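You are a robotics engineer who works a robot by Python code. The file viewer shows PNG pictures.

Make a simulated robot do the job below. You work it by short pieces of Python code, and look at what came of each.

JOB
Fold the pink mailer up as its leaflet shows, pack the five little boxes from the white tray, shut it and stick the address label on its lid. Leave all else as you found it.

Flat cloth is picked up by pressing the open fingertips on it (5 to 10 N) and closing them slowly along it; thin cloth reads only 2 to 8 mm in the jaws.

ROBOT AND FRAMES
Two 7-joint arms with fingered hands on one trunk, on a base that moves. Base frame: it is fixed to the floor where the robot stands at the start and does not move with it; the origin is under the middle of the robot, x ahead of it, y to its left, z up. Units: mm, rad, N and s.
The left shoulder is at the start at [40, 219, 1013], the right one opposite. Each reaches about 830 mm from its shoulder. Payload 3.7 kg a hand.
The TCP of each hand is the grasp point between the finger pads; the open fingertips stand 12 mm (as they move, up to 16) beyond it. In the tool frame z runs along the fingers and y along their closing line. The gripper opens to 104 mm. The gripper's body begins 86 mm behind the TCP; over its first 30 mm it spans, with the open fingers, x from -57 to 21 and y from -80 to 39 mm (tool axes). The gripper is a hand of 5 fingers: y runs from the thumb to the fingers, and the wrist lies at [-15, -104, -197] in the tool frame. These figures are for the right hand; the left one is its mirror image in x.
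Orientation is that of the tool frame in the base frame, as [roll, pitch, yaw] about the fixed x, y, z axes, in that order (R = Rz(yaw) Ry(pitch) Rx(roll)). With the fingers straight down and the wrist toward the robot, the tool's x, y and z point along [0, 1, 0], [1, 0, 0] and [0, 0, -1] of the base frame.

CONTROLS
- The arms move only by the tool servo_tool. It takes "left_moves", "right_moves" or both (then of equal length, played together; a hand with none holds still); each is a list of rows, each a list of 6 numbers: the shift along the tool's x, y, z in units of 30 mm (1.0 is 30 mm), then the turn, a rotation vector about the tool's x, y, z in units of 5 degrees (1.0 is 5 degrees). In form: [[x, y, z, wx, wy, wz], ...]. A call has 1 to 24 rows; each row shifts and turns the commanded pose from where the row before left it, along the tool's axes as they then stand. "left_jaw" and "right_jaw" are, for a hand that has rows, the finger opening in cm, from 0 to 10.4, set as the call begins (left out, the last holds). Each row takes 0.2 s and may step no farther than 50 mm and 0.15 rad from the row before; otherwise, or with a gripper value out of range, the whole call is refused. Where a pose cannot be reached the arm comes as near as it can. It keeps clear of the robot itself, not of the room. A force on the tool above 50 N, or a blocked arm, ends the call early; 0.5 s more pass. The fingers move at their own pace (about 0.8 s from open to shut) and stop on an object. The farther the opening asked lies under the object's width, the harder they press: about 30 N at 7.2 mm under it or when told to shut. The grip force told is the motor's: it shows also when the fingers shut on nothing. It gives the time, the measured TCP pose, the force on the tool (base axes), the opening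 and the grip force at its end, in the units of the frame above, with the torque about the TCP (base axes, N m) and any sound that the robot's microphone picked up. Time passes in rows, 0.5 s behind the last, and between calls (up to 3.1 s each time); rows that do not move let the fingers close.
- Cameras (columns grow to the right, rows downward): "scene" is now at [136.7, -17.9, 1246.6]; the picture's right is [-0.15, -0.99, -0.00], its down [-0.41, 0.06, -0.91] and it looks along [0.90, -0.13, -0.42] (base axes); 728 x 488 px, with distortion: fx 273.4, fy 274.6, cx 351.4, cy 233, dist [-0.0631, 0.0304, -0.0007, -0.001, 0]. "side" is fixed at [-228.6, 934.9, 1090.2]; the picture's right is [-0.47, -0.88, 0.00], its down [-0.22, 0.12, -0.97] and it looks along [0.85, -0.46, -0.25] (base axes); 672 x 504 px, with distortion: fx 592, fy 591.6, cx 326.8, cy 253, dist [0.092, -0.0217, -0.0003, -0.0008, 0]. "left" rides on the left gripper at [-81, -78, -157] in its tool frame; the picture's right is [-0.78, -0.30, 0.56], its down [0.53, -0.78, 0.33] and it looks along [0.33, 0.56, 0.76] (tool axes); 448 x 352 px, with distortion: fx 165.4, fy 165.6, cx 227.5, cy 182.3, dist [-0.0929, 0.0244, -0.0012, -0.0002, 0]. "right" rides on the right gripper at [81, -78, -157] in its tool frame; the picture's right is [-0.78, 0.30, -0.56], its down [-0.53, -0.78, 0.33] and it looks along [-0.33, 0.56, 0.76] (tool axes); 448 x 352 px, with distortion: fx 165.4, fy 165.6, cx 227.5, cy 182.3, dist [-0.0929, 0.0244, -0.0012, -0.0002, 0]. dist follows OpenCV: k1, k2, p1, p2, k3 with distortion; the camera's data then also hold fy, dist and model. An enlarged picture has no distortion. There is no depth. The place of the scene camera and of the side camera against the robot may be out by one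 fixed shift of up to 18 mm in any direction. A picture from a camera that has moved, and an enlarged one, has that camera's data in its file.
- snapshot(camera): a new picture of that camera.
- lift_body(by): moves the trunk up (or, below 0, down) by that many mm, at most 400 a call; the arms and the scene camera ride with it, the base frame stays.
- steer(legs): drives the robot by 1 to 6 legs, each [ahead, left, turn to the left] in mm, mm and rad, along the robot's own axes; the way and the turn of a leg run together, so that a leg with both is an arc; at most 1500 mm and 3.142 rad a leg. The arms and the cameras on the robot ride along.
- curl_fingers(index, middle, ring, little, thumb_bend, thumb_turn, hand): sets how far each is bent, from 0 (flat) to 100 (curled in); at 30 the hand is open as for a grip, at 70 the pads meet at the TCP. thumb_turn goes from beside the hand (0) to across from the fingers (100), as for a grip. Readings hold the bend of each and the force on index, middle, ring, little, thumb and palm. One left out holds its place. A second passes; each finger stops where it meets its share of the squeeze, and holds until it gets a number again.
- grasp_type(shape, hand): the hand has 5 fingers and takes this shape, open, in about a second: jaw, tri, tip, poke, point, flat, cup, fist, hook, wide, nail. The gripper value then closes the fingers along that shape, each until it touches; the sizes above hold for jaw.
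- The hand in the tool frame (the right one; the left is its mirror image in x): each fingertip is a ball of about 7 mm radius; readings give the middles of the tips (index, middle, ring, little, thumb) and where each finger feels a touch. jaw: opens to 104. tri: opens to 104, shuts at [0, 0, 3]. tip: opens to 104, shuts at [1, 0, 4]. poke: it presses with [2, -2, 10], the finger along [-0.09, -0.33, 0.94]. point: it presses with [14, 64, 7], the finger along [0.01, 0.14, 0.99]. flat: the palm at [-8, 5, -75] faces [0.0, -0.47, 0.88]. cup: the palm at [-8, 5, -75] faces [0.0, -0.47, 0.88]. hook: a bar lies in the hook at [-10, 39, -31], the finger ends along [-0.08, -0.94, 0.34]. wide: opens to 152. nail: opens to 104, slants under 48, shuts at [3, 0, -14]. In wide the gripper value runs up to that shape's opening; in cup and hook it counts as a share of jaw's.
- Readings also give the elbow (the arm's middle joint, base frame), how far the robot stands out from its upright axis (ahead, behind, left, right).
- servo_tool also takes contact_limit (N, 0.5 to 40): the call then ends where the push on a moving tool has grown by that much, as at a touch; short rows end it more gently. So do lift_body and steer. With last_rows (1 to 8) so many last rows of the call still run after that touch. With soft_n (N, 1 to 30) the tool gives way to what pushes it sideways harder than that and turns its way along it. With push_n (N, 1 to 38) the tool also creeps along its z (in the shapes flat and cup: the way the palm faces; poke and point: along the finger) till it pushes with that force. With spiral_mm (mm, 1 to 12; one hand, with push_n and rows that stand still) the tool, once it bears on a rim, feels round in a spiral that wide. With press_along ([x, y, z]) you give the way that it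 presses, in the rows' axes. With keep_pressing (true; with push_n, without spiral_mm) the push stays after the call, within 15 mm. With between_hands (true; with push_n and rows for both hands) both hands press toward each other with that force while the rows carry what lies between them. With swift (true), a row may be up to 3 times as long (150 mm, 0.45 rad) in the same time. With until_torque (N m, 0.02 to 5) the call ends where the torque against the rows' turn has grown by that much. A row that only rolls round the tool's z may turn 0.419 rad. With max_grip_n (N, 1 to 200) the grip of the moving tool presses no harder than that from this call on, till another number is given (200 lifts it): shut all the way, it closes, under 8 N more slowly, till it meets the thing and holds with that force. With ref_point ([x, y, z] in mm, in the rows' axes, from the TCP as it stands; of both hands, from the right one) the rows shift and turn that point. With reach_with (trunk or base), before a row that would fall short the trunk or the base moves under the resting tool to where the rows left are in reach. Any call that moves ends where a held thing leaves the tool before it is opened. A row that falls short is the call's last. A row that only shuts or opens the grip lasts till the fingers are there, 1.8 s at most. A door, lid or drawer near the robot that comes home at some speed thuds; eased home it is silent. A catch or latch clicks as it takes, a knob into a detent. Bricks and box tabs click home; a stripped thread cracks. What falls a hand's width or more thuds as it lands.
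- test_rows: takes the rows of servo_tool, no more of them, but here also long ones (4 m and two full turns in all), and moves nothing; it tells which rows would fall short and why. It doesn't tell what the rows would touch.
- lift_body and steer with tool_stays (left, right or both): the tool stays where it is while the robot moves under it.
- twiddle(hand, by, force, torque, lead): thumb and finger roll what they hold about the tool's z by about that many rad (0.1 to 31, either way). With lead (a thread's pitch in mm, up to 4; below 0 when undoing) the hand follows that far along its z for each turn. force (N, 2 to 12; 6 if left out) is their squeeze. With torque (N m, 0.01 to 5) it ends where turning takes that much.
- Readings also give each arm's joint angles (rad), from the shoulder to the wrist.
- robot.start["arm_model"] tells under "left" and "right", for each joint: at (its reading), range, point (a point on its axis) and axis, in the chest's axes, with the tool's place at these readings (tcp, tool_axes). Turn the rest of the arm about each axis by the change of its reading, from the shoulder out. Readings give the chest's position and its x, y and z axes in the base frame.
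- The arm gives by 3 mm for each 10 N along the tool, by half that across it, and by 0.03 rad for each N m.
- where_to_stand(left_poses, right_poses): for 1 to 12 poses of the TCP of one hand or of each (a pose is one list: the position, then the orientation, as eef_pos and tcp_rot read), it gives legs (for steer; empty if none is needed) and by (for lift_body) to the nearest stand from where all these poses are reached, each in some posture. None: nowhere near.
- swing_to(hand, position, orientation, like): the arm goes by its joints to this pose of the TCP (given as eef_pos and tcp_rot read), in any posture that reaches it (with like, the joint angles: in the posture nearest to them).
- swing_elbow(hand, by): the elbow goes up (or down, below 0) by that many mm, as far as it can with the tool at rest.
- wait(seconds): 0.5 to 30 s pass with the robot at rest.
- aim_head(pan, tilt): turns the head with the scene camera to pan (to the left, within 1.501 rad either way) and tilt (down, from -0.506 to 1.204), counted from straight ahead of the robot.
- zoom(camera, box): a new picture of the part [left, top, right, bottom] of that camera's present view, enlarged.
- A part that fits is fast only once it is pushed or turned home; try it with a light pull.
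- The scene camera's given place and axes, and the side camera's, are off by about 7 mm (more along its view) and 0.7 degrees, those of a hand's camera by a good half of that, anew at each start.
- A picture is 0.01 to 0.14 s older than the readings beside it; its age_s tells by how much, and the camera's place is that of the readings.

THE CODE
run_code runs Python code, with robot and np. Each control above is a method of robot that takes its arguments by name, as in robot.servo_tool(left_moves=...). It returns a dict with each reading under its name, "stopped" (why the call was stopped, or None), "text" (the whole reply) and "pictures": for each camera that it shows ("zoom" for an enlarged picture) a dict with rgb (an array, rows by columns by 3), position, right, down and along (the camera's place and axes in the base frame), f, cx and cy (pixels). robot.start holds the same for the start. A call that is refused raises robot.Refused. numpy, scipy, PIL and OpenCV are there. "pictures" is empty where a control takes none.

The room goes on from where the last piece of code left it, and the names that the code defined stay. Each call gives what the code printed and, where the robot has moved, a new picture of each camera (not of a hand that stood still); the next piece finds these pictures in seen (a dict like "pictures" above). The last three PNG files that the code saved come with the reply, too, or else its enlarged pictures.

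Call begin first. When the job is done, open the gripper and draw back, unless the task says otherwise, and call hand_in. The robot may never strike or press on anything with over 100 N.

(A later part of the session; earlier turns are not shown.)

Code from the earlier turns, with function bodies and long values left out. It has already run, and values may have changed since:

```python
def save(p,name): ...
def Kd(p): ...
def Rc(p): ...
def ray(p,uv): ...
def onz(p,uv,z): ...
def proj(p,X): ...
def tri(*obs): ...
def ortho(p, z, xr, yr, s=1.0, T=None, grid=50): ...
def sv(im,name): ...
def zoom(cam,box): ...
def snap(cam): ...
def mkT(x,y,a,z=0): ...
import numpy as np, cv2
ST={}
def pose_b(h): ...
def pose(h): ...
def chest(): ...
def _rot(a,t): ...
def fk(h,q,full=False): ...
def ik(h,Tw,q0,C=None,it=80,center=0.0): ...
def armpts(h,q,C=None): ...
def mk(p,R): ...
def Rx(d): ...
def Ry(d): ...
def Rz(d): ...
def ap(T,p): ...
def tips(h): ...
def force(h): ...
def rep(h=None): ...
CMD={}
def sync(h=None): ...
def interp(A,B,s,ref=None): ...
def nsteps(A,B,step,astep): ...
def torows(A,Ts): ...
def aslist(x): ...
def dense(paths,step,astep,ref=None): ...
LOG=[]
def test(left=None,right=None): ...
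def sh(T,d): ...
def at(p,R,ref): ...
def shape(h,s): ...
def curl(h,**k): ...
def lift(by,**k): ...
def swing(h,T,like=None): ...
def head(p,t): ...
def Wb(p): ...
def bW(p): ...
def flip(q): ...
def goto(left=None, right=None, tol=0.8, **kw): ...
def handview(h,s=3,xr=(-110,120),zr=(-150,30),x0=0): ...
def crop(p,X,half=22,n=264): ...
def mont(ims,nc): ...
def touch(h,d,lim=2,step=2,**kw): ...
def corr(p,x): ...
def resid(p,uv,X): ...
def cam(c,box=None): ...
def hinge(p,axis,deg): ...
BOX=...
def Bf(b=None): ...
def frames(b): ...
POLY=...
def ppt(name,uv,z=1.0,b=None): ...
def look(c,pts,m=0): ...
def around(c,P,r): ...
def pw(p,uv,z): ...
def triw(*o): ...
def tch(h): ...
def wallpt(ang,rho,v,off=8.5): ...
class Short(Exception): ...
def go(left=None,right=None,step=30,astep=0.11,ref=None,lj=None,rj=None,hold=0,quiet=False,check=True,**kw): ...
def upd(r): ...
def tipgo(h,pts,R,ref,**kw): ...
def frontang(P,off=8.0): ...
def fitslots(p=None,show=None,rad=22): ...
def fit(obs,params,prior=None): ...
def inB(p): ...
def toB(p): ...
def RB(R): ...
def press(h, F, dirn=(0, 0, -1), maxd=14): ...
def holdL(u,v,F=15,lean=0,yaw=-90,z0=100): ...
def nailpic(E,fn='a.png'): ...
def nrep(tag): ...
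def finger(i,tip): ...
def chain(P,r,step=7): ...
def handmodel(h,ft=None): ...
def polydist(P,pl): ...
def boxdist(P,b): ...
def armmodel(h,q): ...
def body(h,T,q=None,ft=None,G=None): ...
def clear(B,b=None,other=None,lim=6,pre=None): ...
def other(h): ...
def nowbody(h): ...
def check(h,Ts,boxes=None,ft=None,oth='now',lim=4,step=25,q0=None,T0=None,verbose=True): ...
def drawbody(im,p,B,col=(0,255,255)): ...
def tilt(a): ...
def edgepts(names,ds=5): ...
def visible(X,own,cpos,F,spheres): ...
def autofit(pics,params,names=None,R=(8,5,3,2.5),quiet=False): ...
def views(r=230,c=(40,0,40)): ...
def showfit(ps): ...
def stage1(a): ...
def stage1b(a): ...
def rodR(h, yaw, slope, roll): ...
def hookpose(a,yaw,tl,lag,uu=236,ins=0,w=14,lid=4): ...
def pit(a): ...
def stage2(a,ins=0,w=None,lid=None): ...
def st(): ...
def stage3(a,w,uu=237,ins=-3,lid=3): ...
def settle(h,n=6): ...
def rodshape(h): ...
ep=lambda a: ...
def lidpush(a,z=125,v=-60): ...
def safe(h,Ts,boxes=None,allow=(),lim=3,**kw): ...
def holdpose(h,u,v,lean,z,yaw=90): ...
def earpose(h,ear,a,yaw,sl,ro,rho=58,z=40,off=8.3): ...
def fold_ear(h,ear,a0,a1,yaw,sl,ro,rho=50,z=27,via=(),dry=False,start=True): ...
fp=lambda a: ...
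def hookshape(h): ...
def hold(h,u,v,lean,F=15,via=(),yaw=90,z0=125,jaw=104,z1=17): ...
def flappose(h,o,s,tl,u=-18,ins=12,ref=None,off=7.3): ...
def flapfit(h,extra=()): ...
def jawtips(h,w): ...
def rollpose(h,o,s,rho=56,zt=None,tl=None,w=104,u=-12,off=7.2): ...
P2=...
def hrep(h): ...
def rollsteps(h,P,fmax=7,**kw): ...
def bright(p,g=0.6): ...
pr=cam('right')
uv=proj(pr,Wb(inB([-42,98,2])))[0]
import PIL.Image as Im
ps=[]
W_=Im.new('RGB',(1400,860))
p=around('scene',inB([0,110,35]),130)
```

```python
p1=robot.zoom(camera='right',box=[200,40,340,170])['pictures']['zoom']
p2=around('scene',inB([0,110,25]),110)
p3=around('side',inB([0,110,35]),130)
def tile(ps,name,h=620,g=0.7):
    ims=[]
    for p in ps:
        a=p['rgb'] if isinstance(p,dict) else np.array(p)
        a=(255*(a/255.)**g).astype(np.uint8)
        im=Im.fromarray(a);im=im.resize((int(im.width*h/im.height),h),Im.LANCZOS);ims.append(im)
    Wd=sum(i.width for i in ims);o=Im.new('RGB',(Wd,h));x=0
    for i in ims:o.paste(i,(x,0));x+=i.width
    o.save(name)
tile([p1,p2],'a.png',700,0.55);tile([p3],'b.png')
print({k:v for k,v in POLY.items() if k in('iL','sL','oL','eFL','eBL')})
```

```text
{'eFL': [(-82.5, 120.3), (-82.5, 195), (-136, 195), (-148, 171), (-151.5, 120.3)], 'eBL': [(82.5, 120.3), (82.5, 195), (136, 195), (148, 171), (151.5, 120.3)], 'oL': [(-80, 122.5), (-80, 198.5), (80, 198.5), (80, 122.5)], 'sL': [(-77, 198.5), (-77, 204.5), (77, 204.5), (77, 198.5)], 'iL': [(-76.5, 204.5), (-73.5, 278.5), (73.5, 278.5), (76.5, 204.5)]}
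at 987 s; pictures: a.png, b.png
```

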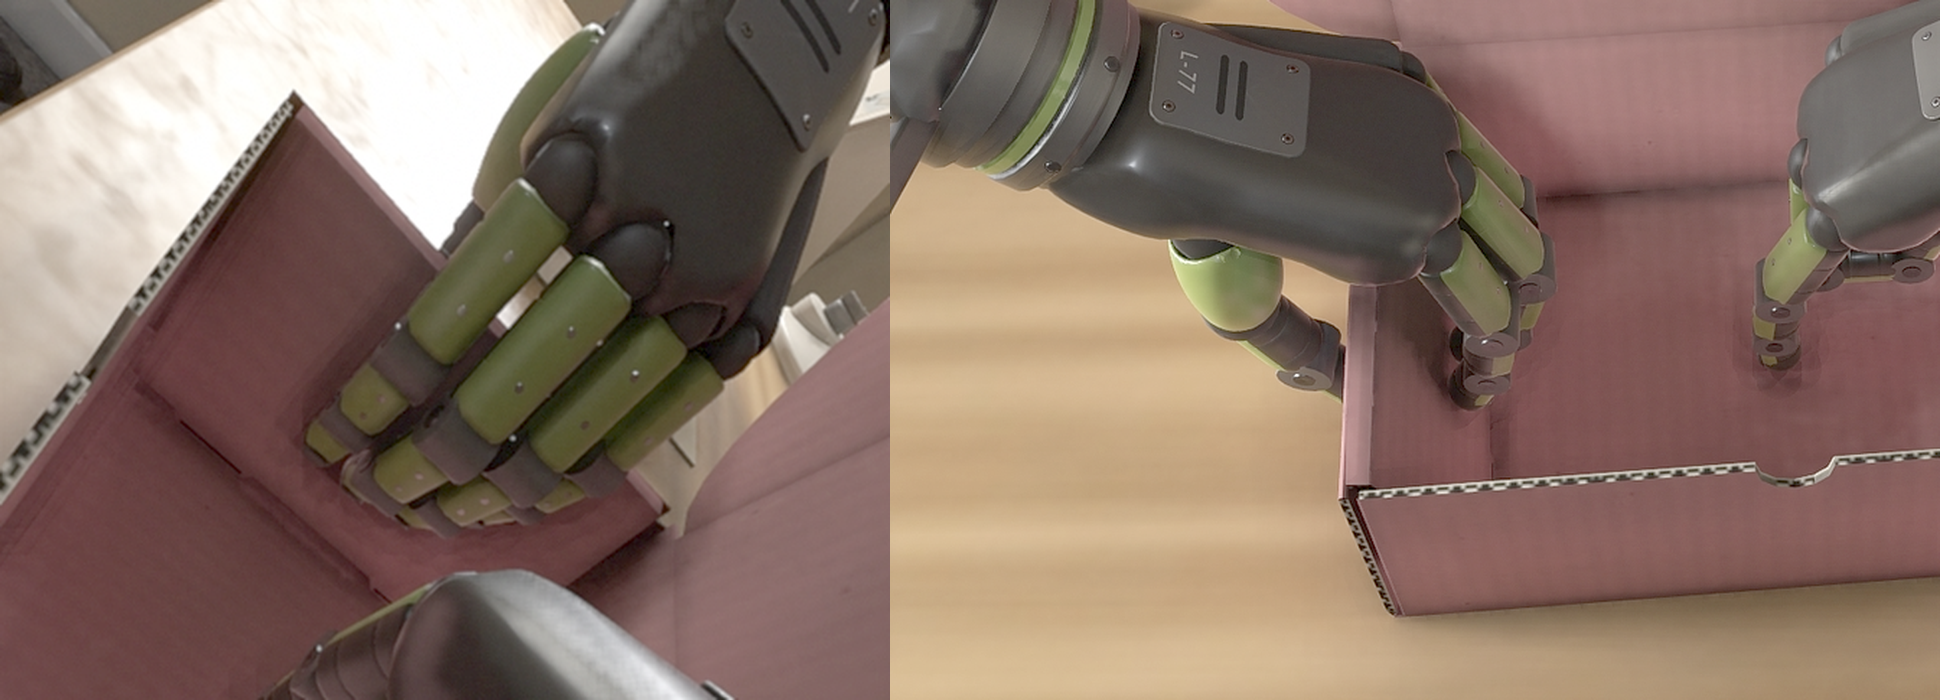

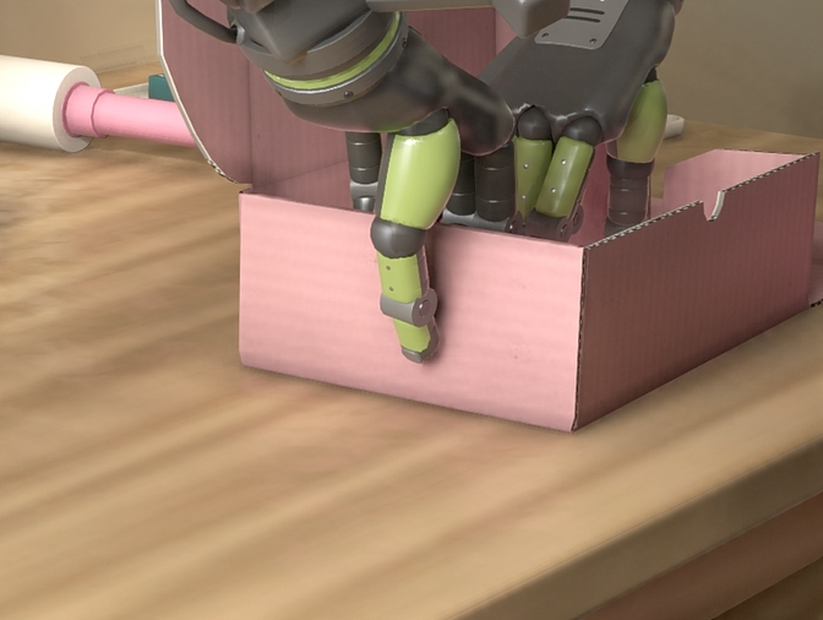

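```python
T=CMD['left'].copy()
print(toB(T[:3,3]).round(1), toB(pose('left')[:3,3]).round(1))
T2=sh(T,RB(np.eye(3))@np.array([0,-1,2.0]))
r=go(left=T2,step=1,lj=5,hold=4,max_grip_n=15)
hrep('left');hrep('right');print(r['text'][-900:])
```

```text
[-12.  119.8  30.5] [-12.4 114.   34.9]
  dev left [ 0.2 -4.9  2.6] 0.7
   tips [[-17.7, 95.3, 33.4], [-0.9, 95.7, 33.2], [-12.2, 127.9, 31.4]] ff [8.5, 6.1, 1.7, 1.2, 9.7, 0.0] w 20.8 F [ 2.2 -7.8  3. ]
   tips [[2.0, -3.8, 9.8], [10.9, -51.7, 62.3], [1.1, -89.7, 10.1]] ff [3.6, 0.0, 0.0, 0.0, 12.6, 0.1] w 75.2 F [-1.4  2.  15.9]
e: [-2.0, 1.4, 15.9]
right_mean force: [-1.21, 1.78, 16.28]
right_wrist_torque: [-0.38, -0.09, -0.04]
right_width: 75.2
right_finger_force: 0.7
right_shape: tip
right_bend: [41.0, 94.0, 96.0, 97.0, 42.0, 100.0]
right_finger forces: [3.6, 0.0, 0.0, 0.0, 12.6, 0.1]
right_fingertips: [[0.4, 43.8, 3.8], [-9.3, -4.0, -48.6], [-24.9, -6.0, -57.1], [-36.7, -8.1, -63.0], [0.8, -42.1, 3.5]]
right_touch: [[2.6, 49.1, 10.1], -, -, -, [4.9, -46.9, 11.3]]
right_joint angles: [0.923, 0.461, -1.086, 1.422, 1.484, -1.204, -0.941]
right_elbow: [678.7, -238.5, 960.7]
left joints allow a turn about the tool's z of: [2.618, -0.349]
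trunk travel left (down, up): [-364.0, 107.0]
robot x, y, heading: [295.4, -8.4, 0.341]
stands out: [548.0, 367.0, 513.0, 423.0]
chest position: [302.4, -8.4, 1126.4]
chest axes: [[0.9418, 0.3361, -0.0007], [-0.3361, 0.9418, 0.0], [0.0007, 0.0003, 1.0]]
head pan, tilt: [0.0, 1.0]
at 989 s; pictures: scene, side
```

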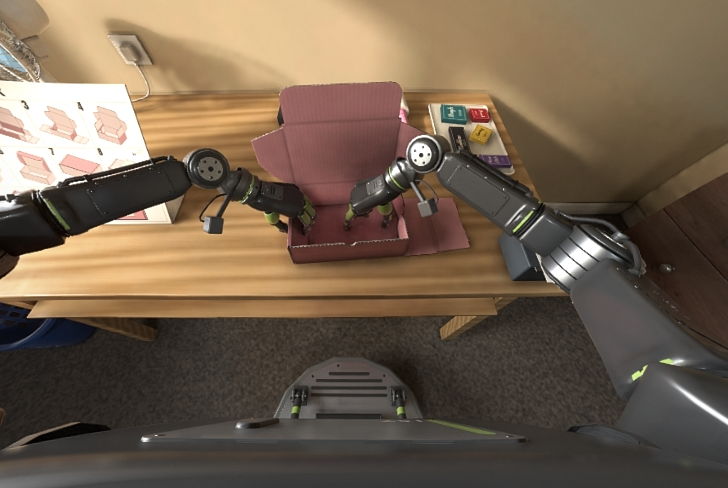

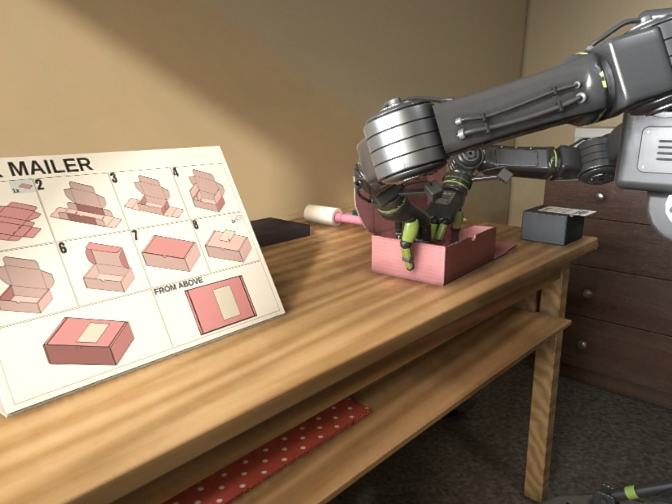

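```python
print(ST['left_touch']); 
Tl=pose('left')
for t in ST['left_touch']:
    try: print(toB((Tl@np.r_[np.array(t,float),1])[:3]).round(1))
    except Exception as e: print('-')
print(toB(tips('left')).round(1), ST['left_bend'], ST['left_wrist_torque'])
p2=around('scene',inB([-45,112,50]),50)
p3=around('side',inB([-70,120,60]),35)
p1=robot.zoom(camera='right',box=[215,50,275,110])['pictures']['zoom']
p0=robot.zoom(camera='left',box=[215,165,295,245])['pictures']['zoom']
tile([p2,p3],'a.png',700,0.6);tile([p1,p0],'b.png',700,0.6)
```

```text
[[-6.2, 13.6, 5.1], [10.9, 13.7, 5.3], [27.3, 13.0, 0.9], [42.2, 9.8, -10.9], [-0.2, -10.3, 3.6]]
[-18.5  99.8  31.4]
[-1.4 99.6 31.3]
[ 15.  100.6  35.7]
[ 29.9 105.   47.1]
[-12.3 123.7  30.5]
[[-17.7  95.3  33.4]
 [ -0.9  95.7  33.2]
 [ 14.8  95.8  36.7]
 [ 29.6  99.5  47.5]
 [-12.2 127.9  31.4]] [62.0, 62.0, 62.0, 66.0, 63.0, 100.0] [-0.09, -0.01, -0.1]
at 989 s; pictures: a.png, b.png
```

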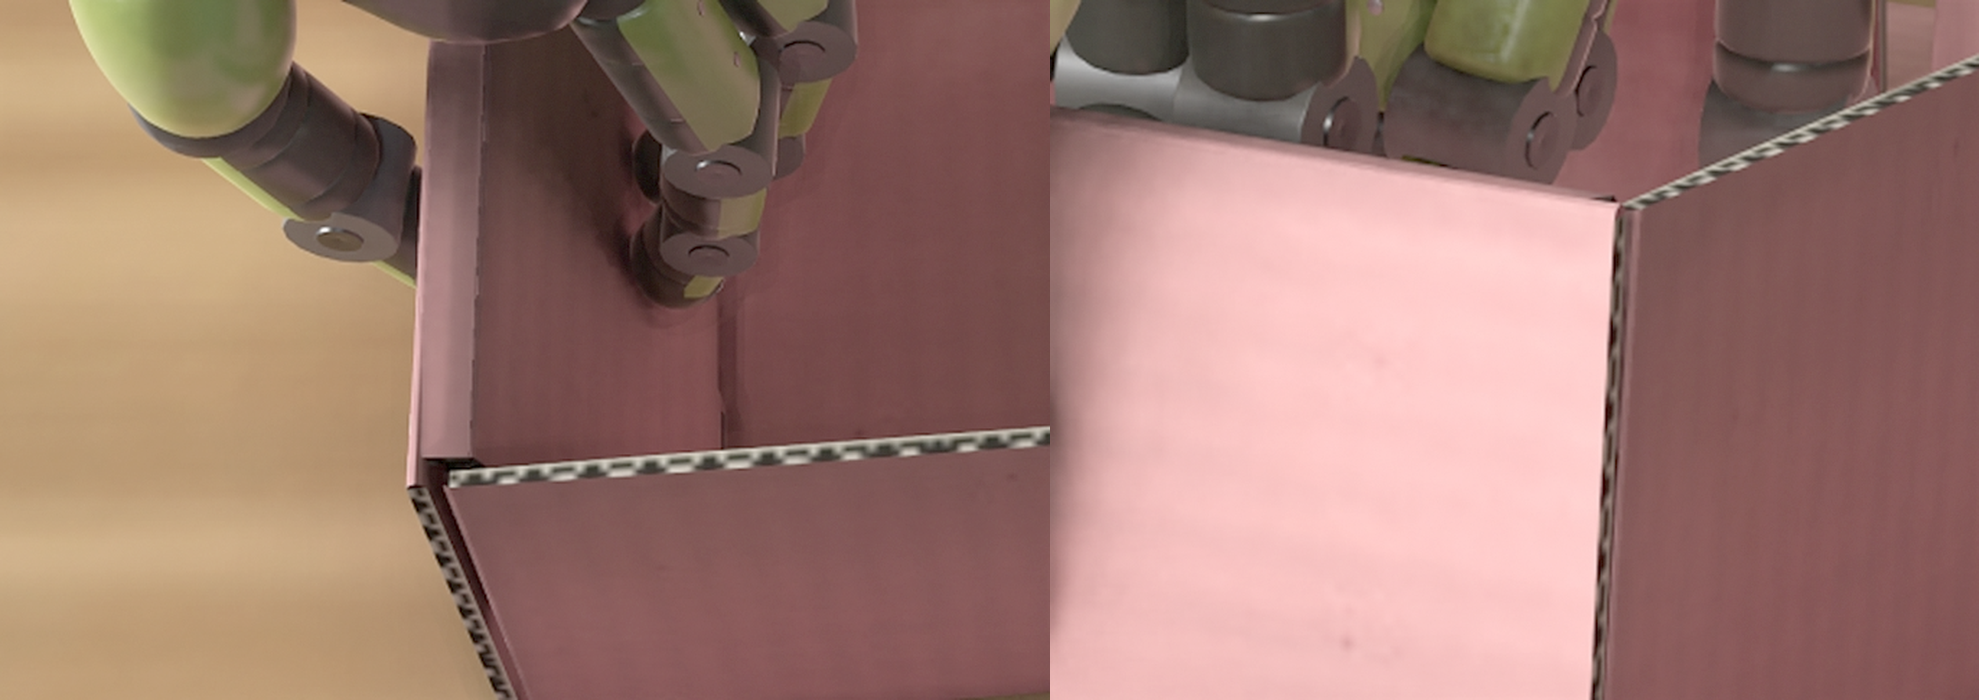

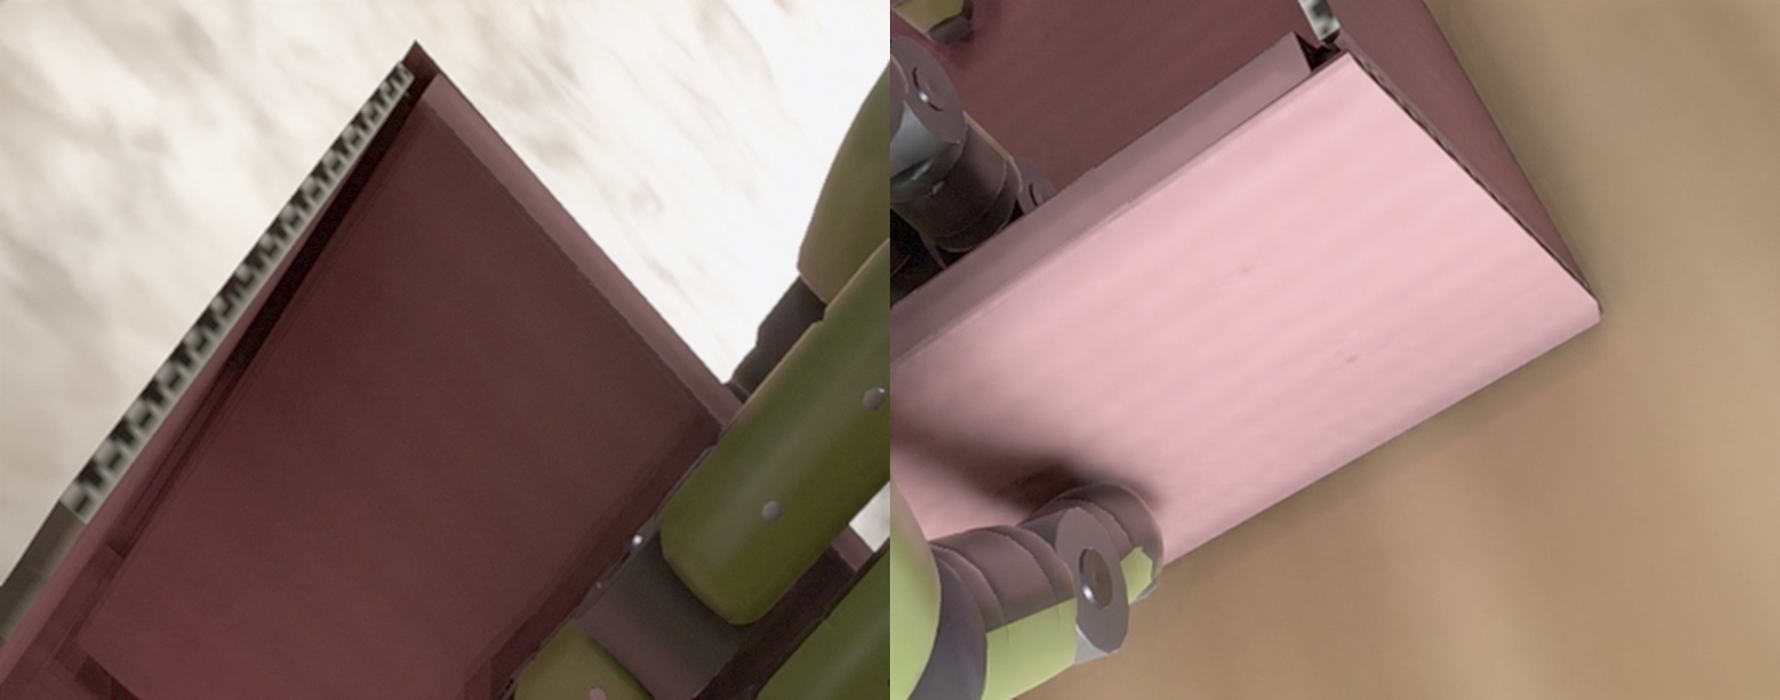

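```python
def avgz(c,box,n=5):
    ps=[robot.zoom(camera=c,box=box)['pictures']['zoom'] for i in range(n)]
    p=dict(ps[0]);p['rgb']=np.mean([q['rgb'] for q in ps],0).astype(np.uint8);return p
p1=avgz('right',[215,100,275,150])
a=p1['rgb'].astype(float);g=a.mean(2);lo,hi=np.percentile(g,[1,97]);a=np.clip((a-lo*0.8)/(hi-lo*0.8)/1.3,0,1)
Im.fromarray((255*a**0.8).astype(np.uint8)).resize((1400,int(1400*a.shape[0]/a.shape[1])),Im.LANCZOS).save('a.png')
p2=around('scene',inB([20,95,4]),55)
tile([p2],'b.png',800,0.5)
```

```text
at 989 s; pictures: a.png, b.png
```

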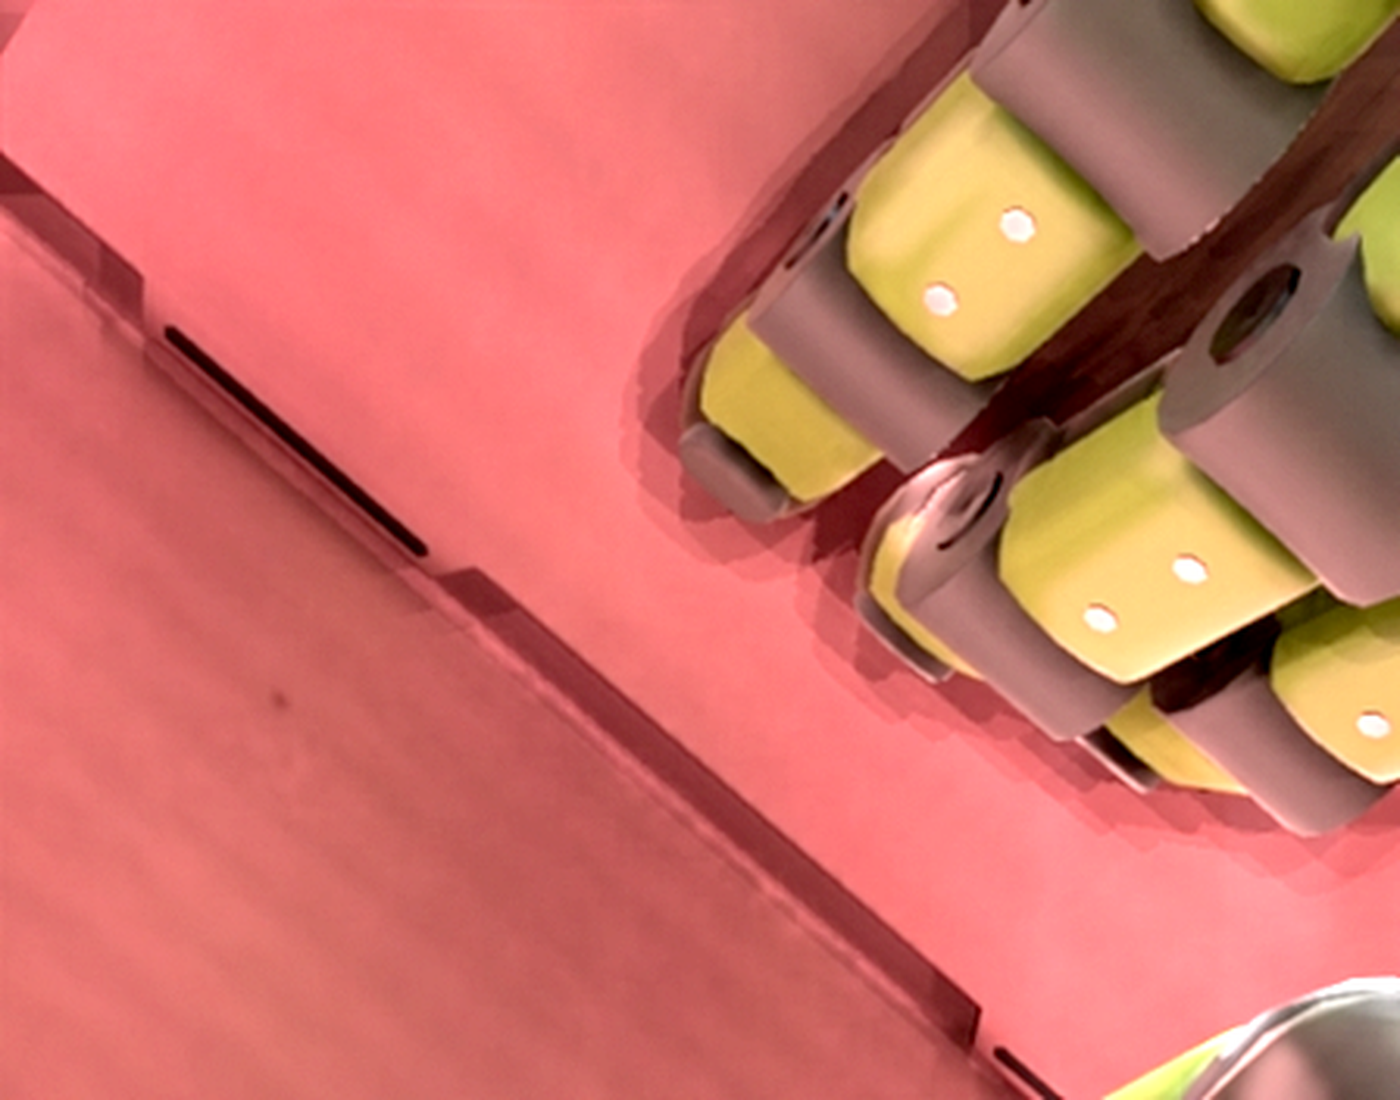

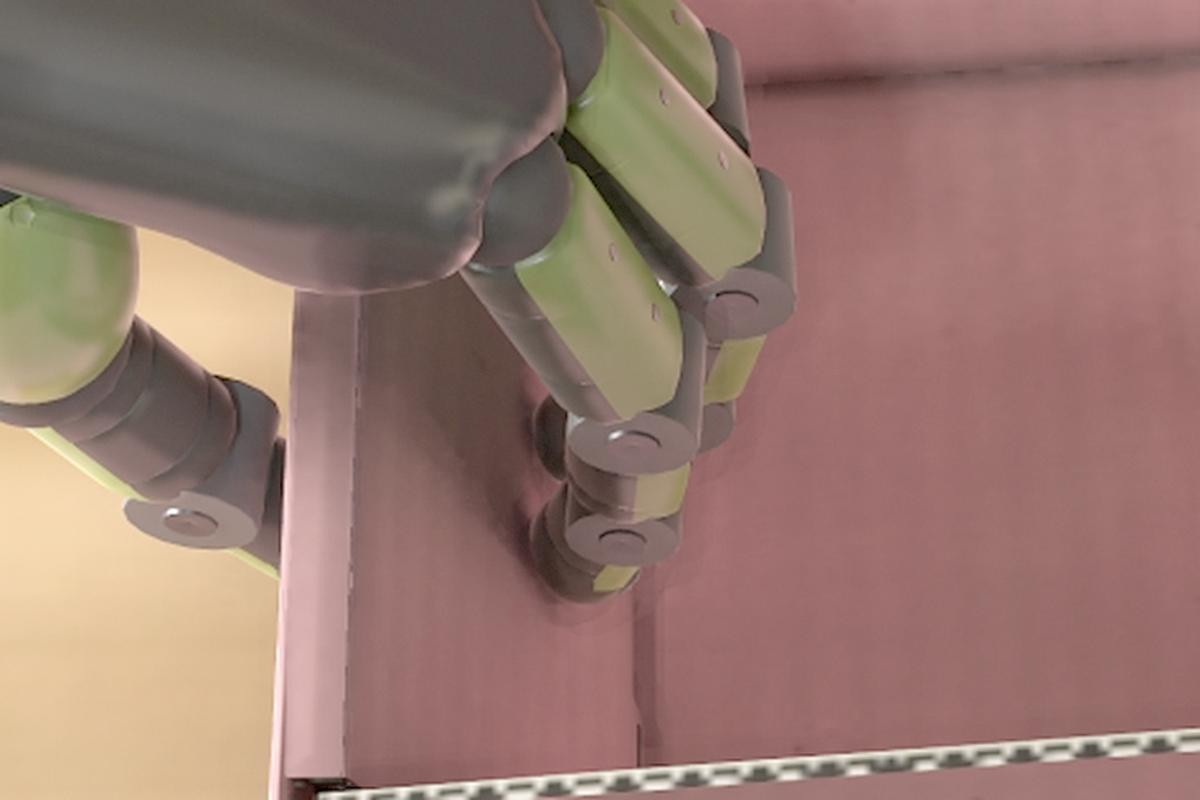

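```python
def bd(d): return RB(np.eye(3))@np.array(d,float)
for d in [(-1,-1,2),(0,-1,2),(0,0,2),(0,0,2)]:
    r=go(left=sh(CMD['left'],bd(d)),step=1,hold=2,quiet=True)
    print(d,r['stopped'],(RB(np.eye(3)).T@force('left')).round(1));hrep('left');print('   R',force('right').round(1))
    if force('left')[2]<-3.5: break
```

```text
(-1, -1, 2) None [ 1.2 -5.9  0.4]
   tips [[-18.5, 96.4, 32.5], [-2.1, 94.7, 33.0], [-12.5, 129.1, 30.5]] ff [7.6, 5.7, 1.1, 0.6, 9.2, 0.0] w 21.3 F [ 1.8 -5.7  0.4]
   R [-0.5  3.  15.7]
(0, -1, 2) None [-0.3 -4.2 -0.7]
   tips [[-20.1, 97.4, 32.9], [-3.2, 97.5, 32.3], [-14.2, 130.1, 31.1]] ff [6.6, 5.4, 0.9, 0.4, 9.0, 0.1] w 21.5 F [ 0.1 -4.2 -0.7]
   R [-0.5  2.8 15.9]
(0, 0, 2) None [ 1.  -3.7 -0.2]
   tips [[-19.2, 96.7, 34.0], [-2.3, 96.9, 33.4], [-13.3, 129.5, 32.2]] ff [6.2, 5.1, 0.9, 0.4, 8.7, 0.0] w 21.5 F [ 1.4 -3.6 -0.2]
   R [-2.1  1.7 16.5]
(0, 0, 2) None [ 1.2 -4.8 -0.9]
   tips [[-20.0, 96.7, 34.8], [-3.1, 96.8, 34.1], [-14.1, 129.4, 33.0]] ff [6.1, 4.7, 1.0, 0.4, 8.6, 0.0] w 21.5 F [ 1.7 -4.6 -0.9]
   R [-1.8  0.7 16.9]
at 993 s; pictures: scene, side
```

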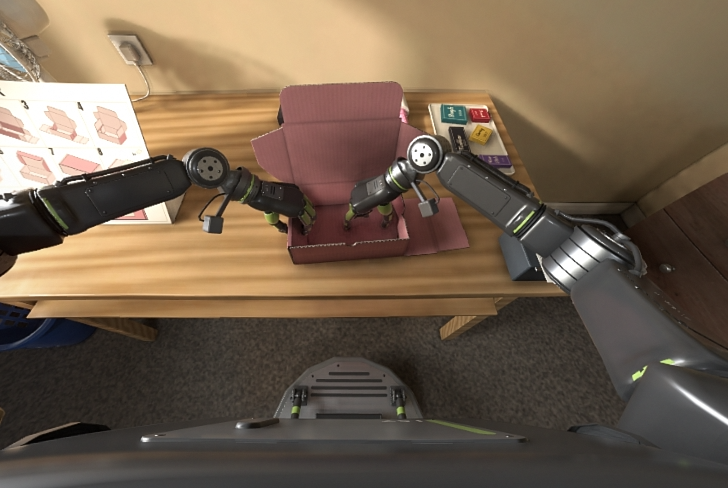

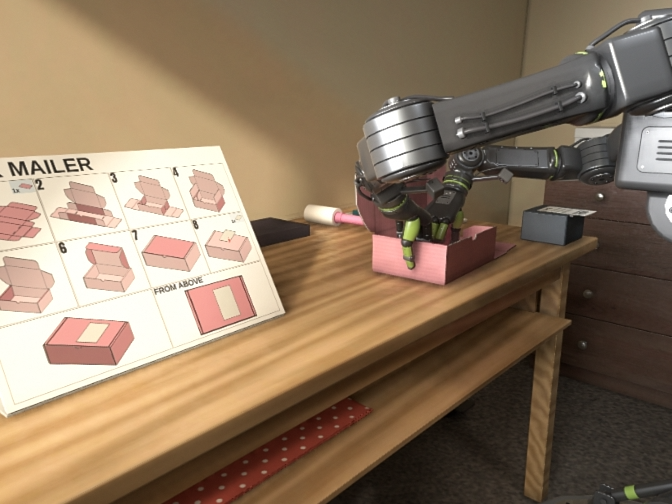

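```python
r=go(left=sh(CMD['left'],bd([0,0,-2])),step=1,hold=5,lj=0,max_grip_n=24)
hrep('left');hrep('right');print(ST['left_finger_force'],[l for l in r['text'].split('\n')[:6]])
```

```text
tips [[-19.1, 103.5, 35.8], [-2.8, 103.1, 36.0], [-13.4, 128.5, 34.9]] ff [9.1, 5.9, 0.1, 2.4, 17.1, 0.0] w 14.0 F [-0.1 -0.7 -0.5]
   tips [[1.9, -2.2, 11.5], [10.4, -50.6, 63.0], [1.3, -88.2, 10.6]] ff [8.4, 0.1, 0.0, 0.1, 8.8, 0.1] w 75.2 F [-1.6 -0.1 17.1]
23.7 ['time: 995.4', 'left_eef_pos: [678.4, 251.1, 787.8]', 'left_tcp_rot: [3.049, -0.003, 0.428]', 'left_contact_force: [0.1, -0.7, -0.5]', 'left_mean force: [1.15, -1.34, 0.13]', 'left_wrist_torque: [0.06, 0.02, -0.14]']
at 995 s; pictures: scene, left, side
```

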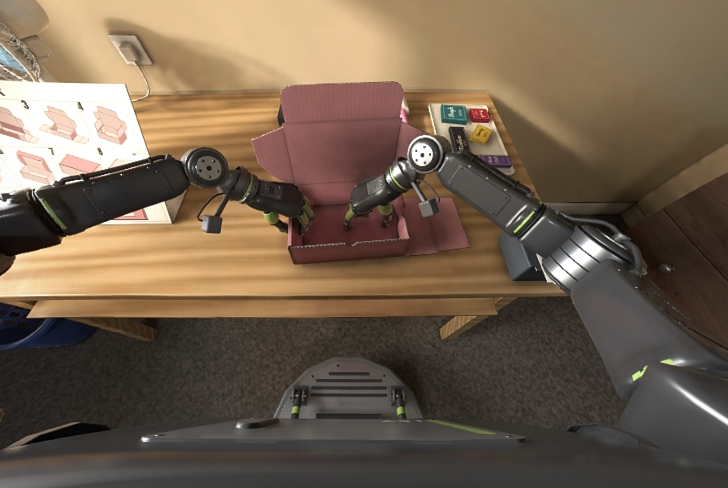

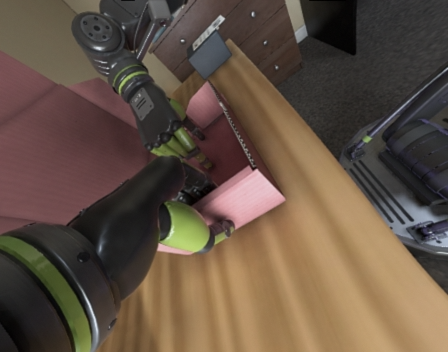

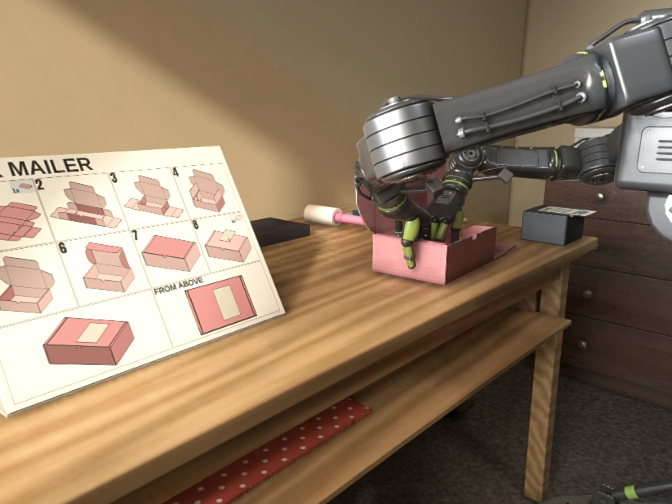

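```python
r=go(left=sh(CMD['left'],bd([0,0,-2])),step=1,hold=6,lj=0,max_grip_n=30)
hrep('left');hrep('right');print(ST['left_finger_force'],[l for l in r['text'].split('\n') if 'ound' in l or 'click' in l])
def enh(p,name,w=1100):
    a=p['rgb'].astype(float);g=a.mean(2);lo,hi=np.percentile(g,[1,90]);a=np.clip((a-lo*0.8)/(hi-lo*0.8)/1.5,0,1)
    Im.fromarray((255*a**0.8).astype(np.uint8)).resize((w,int(w*a.shape[0]/a.shape[1])),Im.LANCZOS).save(name)
enh(avgz('right',[215,85,315,165],3),'a.png')
```

```text
tips [[-20.2, 107.6, 33.9], [-2.8, 106.6, 32.8], [-13.0, 125.7, 32.3]] ff [12.3, 7.5, 0.0, 1.2, 21.8, 0.0] w 7.4 F [-0.9  1.8  0.4]
   tips [[2.3, -2.5, 10.8], [10.6, -50.8, 62.6], [1.5, -89.0, 10.6]] ff [6.5, 0.1, 0.0, 0.1, 9.7, 0.0] w 75.6 F [-0.8  0.3 15.6]
29.7 []
at 997 s; pictures: scene, left, side, a.png
```

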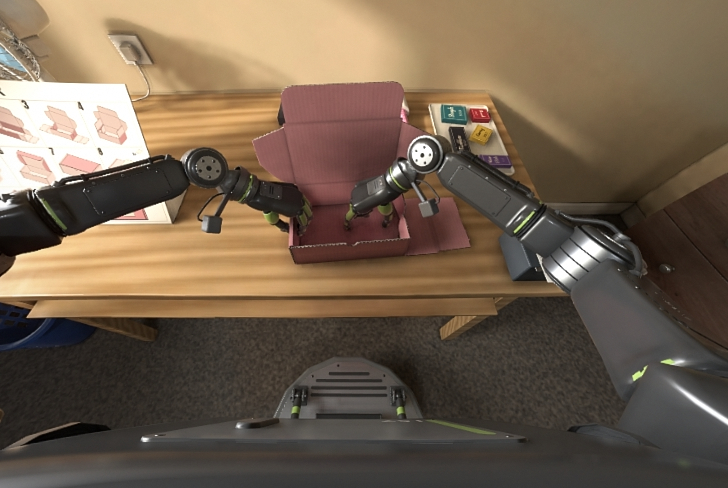

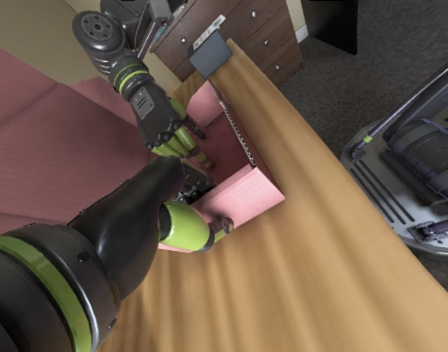

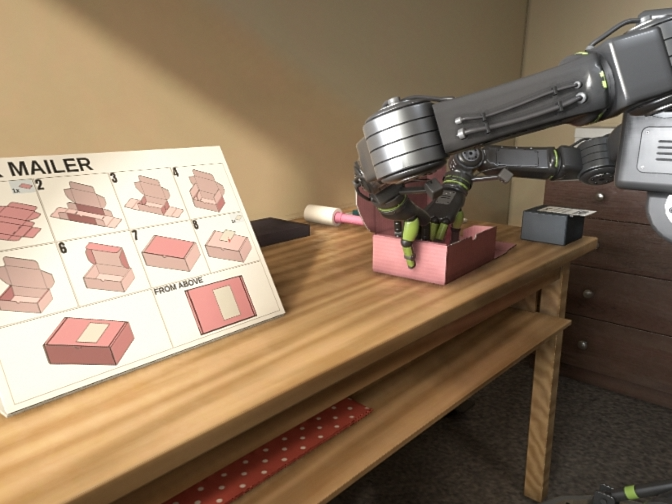

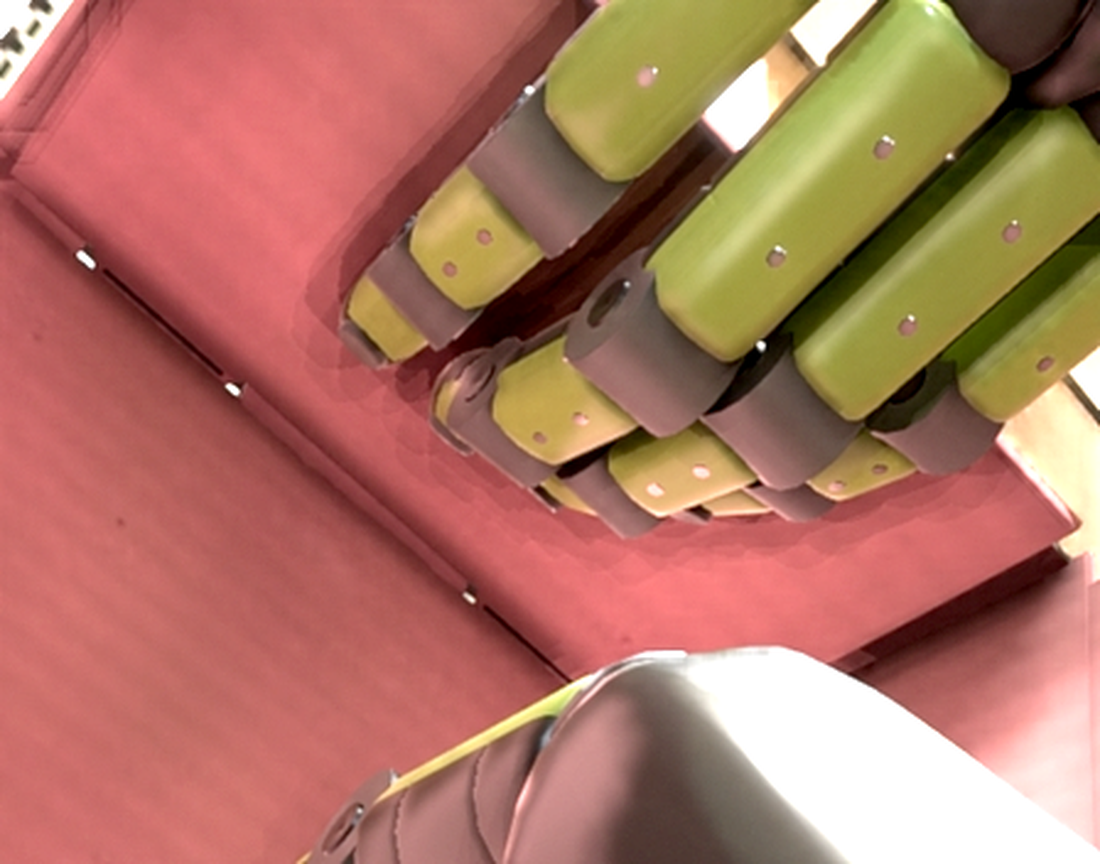

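```python
print(r['text'][:1200])
print([ (k,v) for k,v in r.items() if k not in ('text','pictures') and not k.startswith('left_') and not k.startswith('right_')])
```

```text
time: 997.1
left_eef_pos: [678.6, 251.8, 786.0]
left_tcp_rot: [3.047, -0.002, 0.432]
left_contact_force: [-1.4, 1.4, 0.4]
left_mean force: [-1.65, 0.8, -0.14]
left_wrist_torque: [-0.01, 0.0, -0.05]
left_width: 7.4
left_finger_force: 29.7
left_shape: jaw
left_bend: [70.0, 70.0, 68.0, 70.0, 67.0, 100.0]
left_finger forces: [12.3, 7.5, 0.0, 1.2, 21.8, 0.0]
left_fingertips: [[-7.0, 8.0, 2.9], [10.4, 8.8, 4.1], [27.3, 12.0, -1.7], [42.3, 10.2, -12.8], [0.1, -10.2, 2.7]]
left_touch: [[-6.3, 4.6, 1.8], [10.9, 3.3, 2.2], -, [42.2, 5.5, -12.7], [0.7, -5.5, 2.0]]
left_joint angles: [1.173, 0.859, -1.517, 1.696, 1.848, -0.806, -0.906]
left_elbow: [383.2, 494.6, 1040.9]
right_eef_pos: [760.5, 111.0, 763.9]
right_tcp_rot: [3.133, 0.012, -2.712]
right_contact_force: [-0.8, 0.0, 15.6]
right_mean force: [-0.63, 0.78, 16.24]
right_wrist_torque: [-0.16, -0.02, 0.02]
right_width: 75.6
right_finger_force: 0.7
right_shape: tip
right_bend: [41.0, 94.0, 96.0, 97.0, 42.0, 100.0]
right_finger forces: [6.5, 0.1, 0.0, 0.1, 9.7, 0.0]
right_fingertips: [[-0.2, 43.8, 3.5], [-9.3, -4.0, -48.6], [-24.9, -6.0, -57.1], [-36.7, -8.1, -63.0], [0.2, -42.7, 2.9]]
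right_touch: [[2.5, 48.7, 11.1], -, -, -, [4.8, -49.0, 1
[('stopped', None), ('time', 997.1), ("left joints allow a turn about the tool's z of", [2.618, -0.349]), ('trunk travel left (down, up)', [-364.0, 107.0]), ('robot x, y, heading', [295.4, -8.4, 0.341]), ('stands out', [547.0, 367.0, 515.0, 423.0]), ('chest position', [302.5, -6.9, 1127.1]), ('chest axes', [[0.9418, 0.3361, -0.0009], [-0.3361, 0.9418, -0.0012], [0.0005, 0.0014, 1.0]]), ('head pan, tilt', [0.0, 1.0])]
at 997 s; pictures: none, as the robot has not moved
```

```python
enh(avgz('right',[215,100,250,130],4),'a.png')
p2=around('scene',inB([0,116,30]),70)
p3=around('side',inB([-70,120,70]),22)
p0=robot.zoom(camera='left',box=[235,155,275,195])['pictures']['zoom']
tile([p2],'b.png',800,0.5);tile([p3,p0],'c.png',600,0.7)
```

```text
at 997 s; pictures: a.png, b.png, c.png
```

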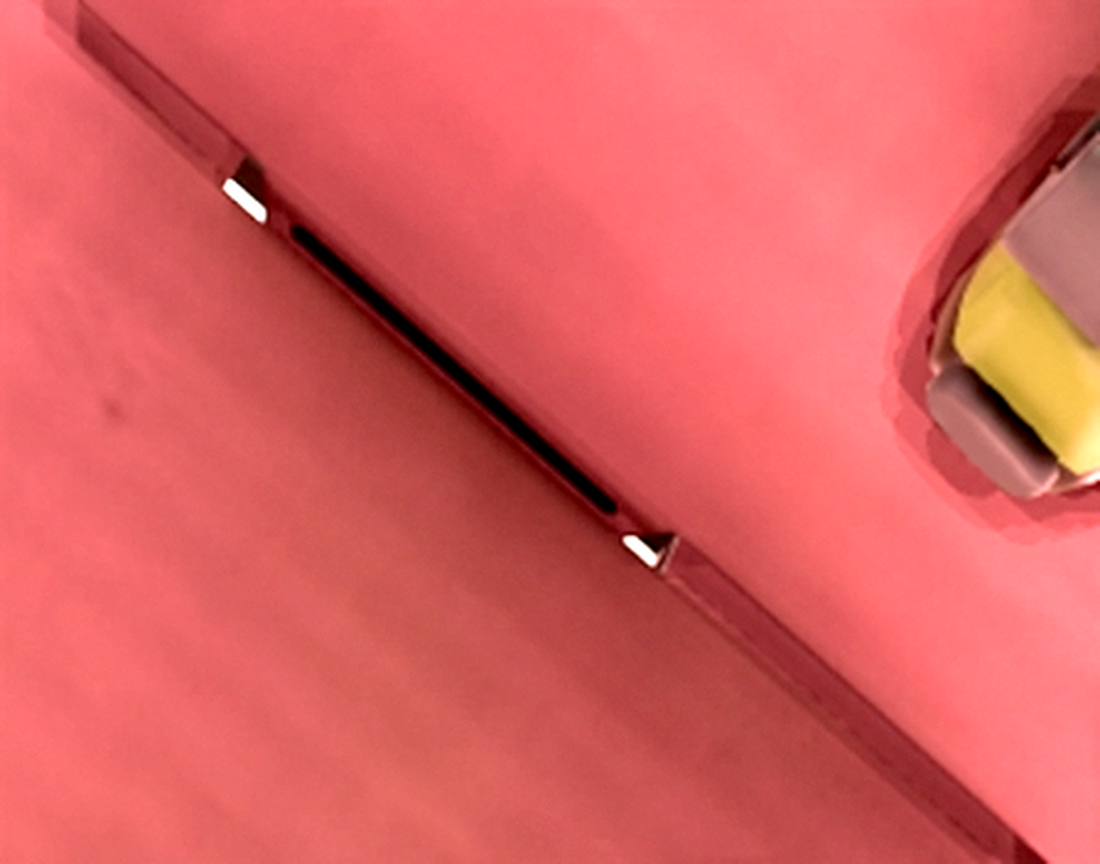

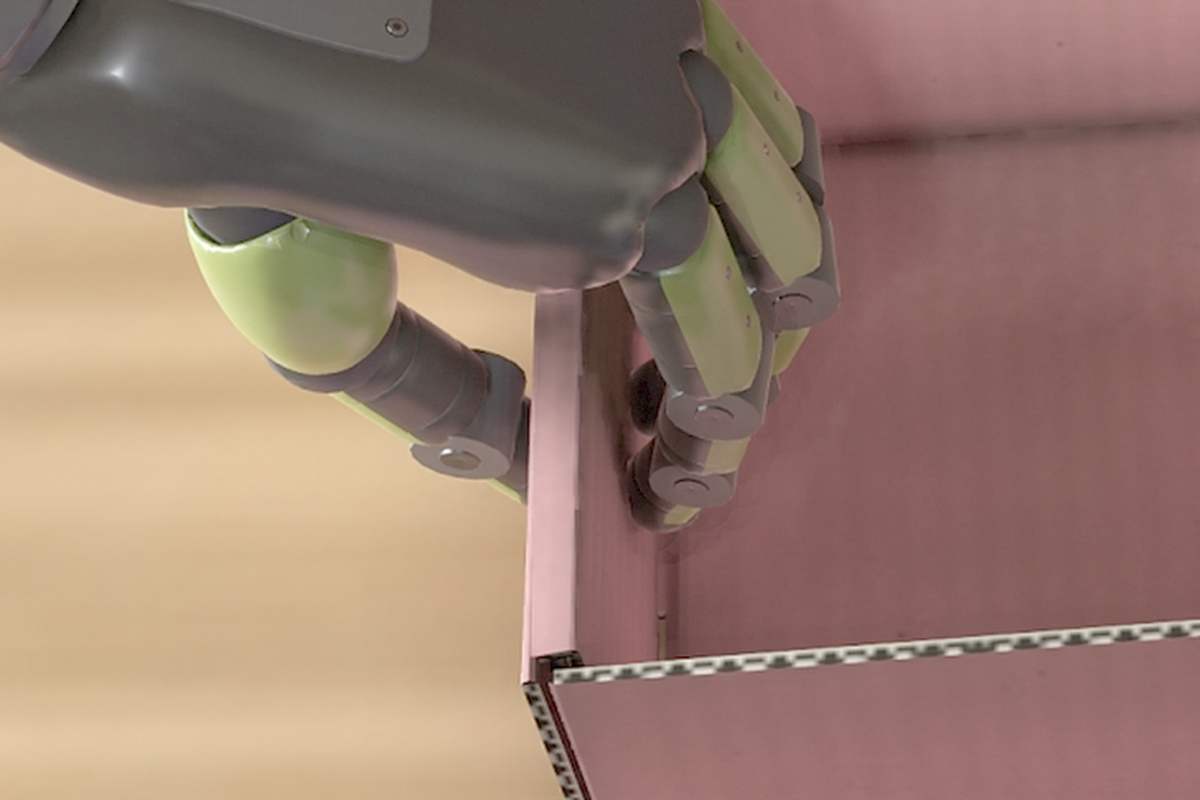

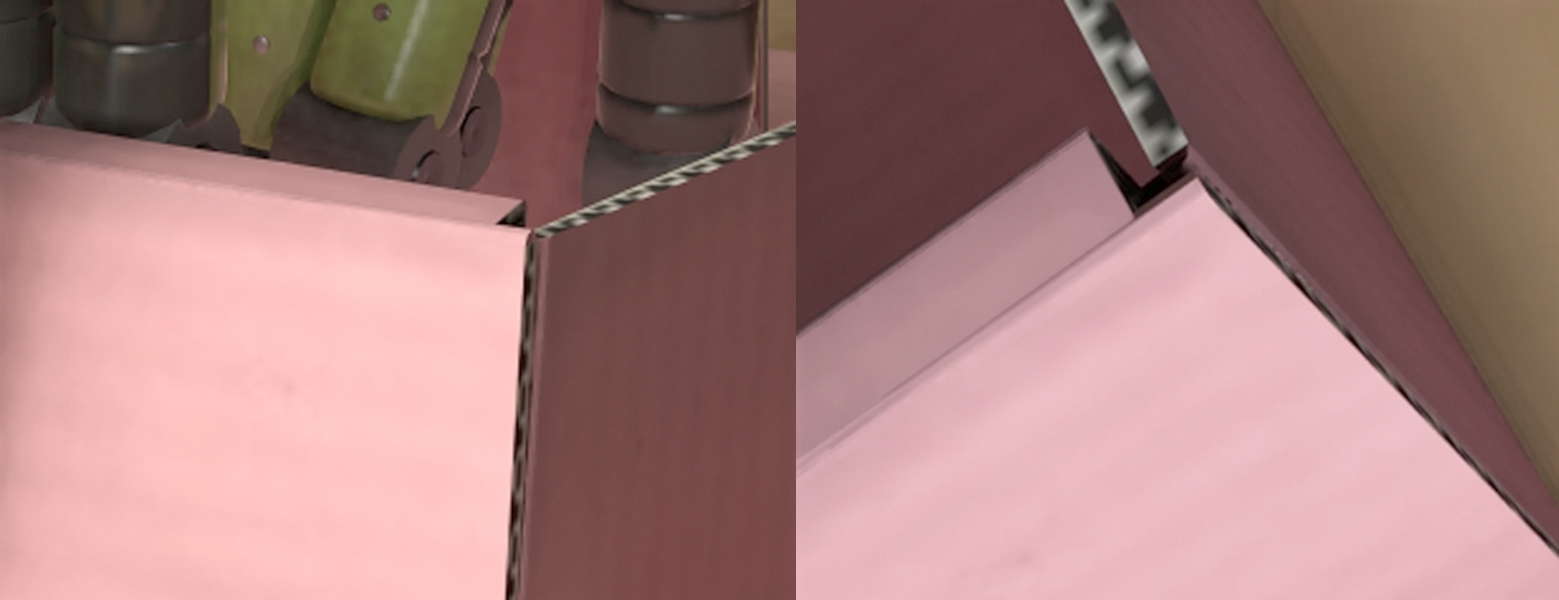

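```python
def snd(r): return [l for l in r['text'].split('\n') if any(w in l.lower() for w in('sound','click','thud','heard','crack'))]
for d in [(0,1,-2),(0,0,-2),(0,0,-2),(0,0,-2)]:
    r=go(left=sh(CMD['left'],bd(d)),step=1,hold=2,quiet=True)
    print(d,r['stopped'],snd(r));hrep('left');print('   R',force('right').round(1))
    if force('left')[2]>11 or snd(r): break
enh(avgz('right',[215,100,250,130],4),'a.png')
p3=around('side',inB([-70,120,70]),22);tile([p3],'c.png',600,0.7)
```

```text
(0, 1, -2) None []
   tips [[-20.7, 109.3, 33.2], [-3.9, 109.5, 33.2], [-14.9, 127.6, 32.0]] ff [12.5, 8.4, 0.2, 2.2, 21.7, 0.0] w 7.3 F [ 1.  -1.7 -0.5]
   R [-1.2  2.5 15.5]
(0, 0, -2) None []
   tips [[-20.7, 109.4, 32.8], [-3.9, 109.6, 32.8], [-14.9, 127.7, 31.6]] ff [13.1, 9.1, 0.3, 2.6, 22.8, 0.1] w 7.3 F [ 1.  -2.2  3.5]
   R [ 0.7  2.8 14.7]
(0, 0, -2) None []
   tips [[-20.7, 108.9, 31.8], [-2.9, 109.2, 33.5], [-14.9, 127.3, 30.6]] ff [12.8, 9.7, 0.9, 1.7, 24.0, 0.0] w 7.6 F [-0.8 -1.4  4.7]
   R [ 0.5  1.3 14.9]
(0, 0, -2) None []
   tips [[-20.7, 108.9, 31.7], [-2.9, 109.2, 33.4], [-14.9, 127.3, 30.5]] ff [13.0, 9.9, 2.1, 0.7, 24.8, 0.0] w 7.7 F [-1.8 -0.7  7.3]
   R [-0.6  2.  15.2]
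at 1001 s; pictures: scene, side, a.png, c.png
```

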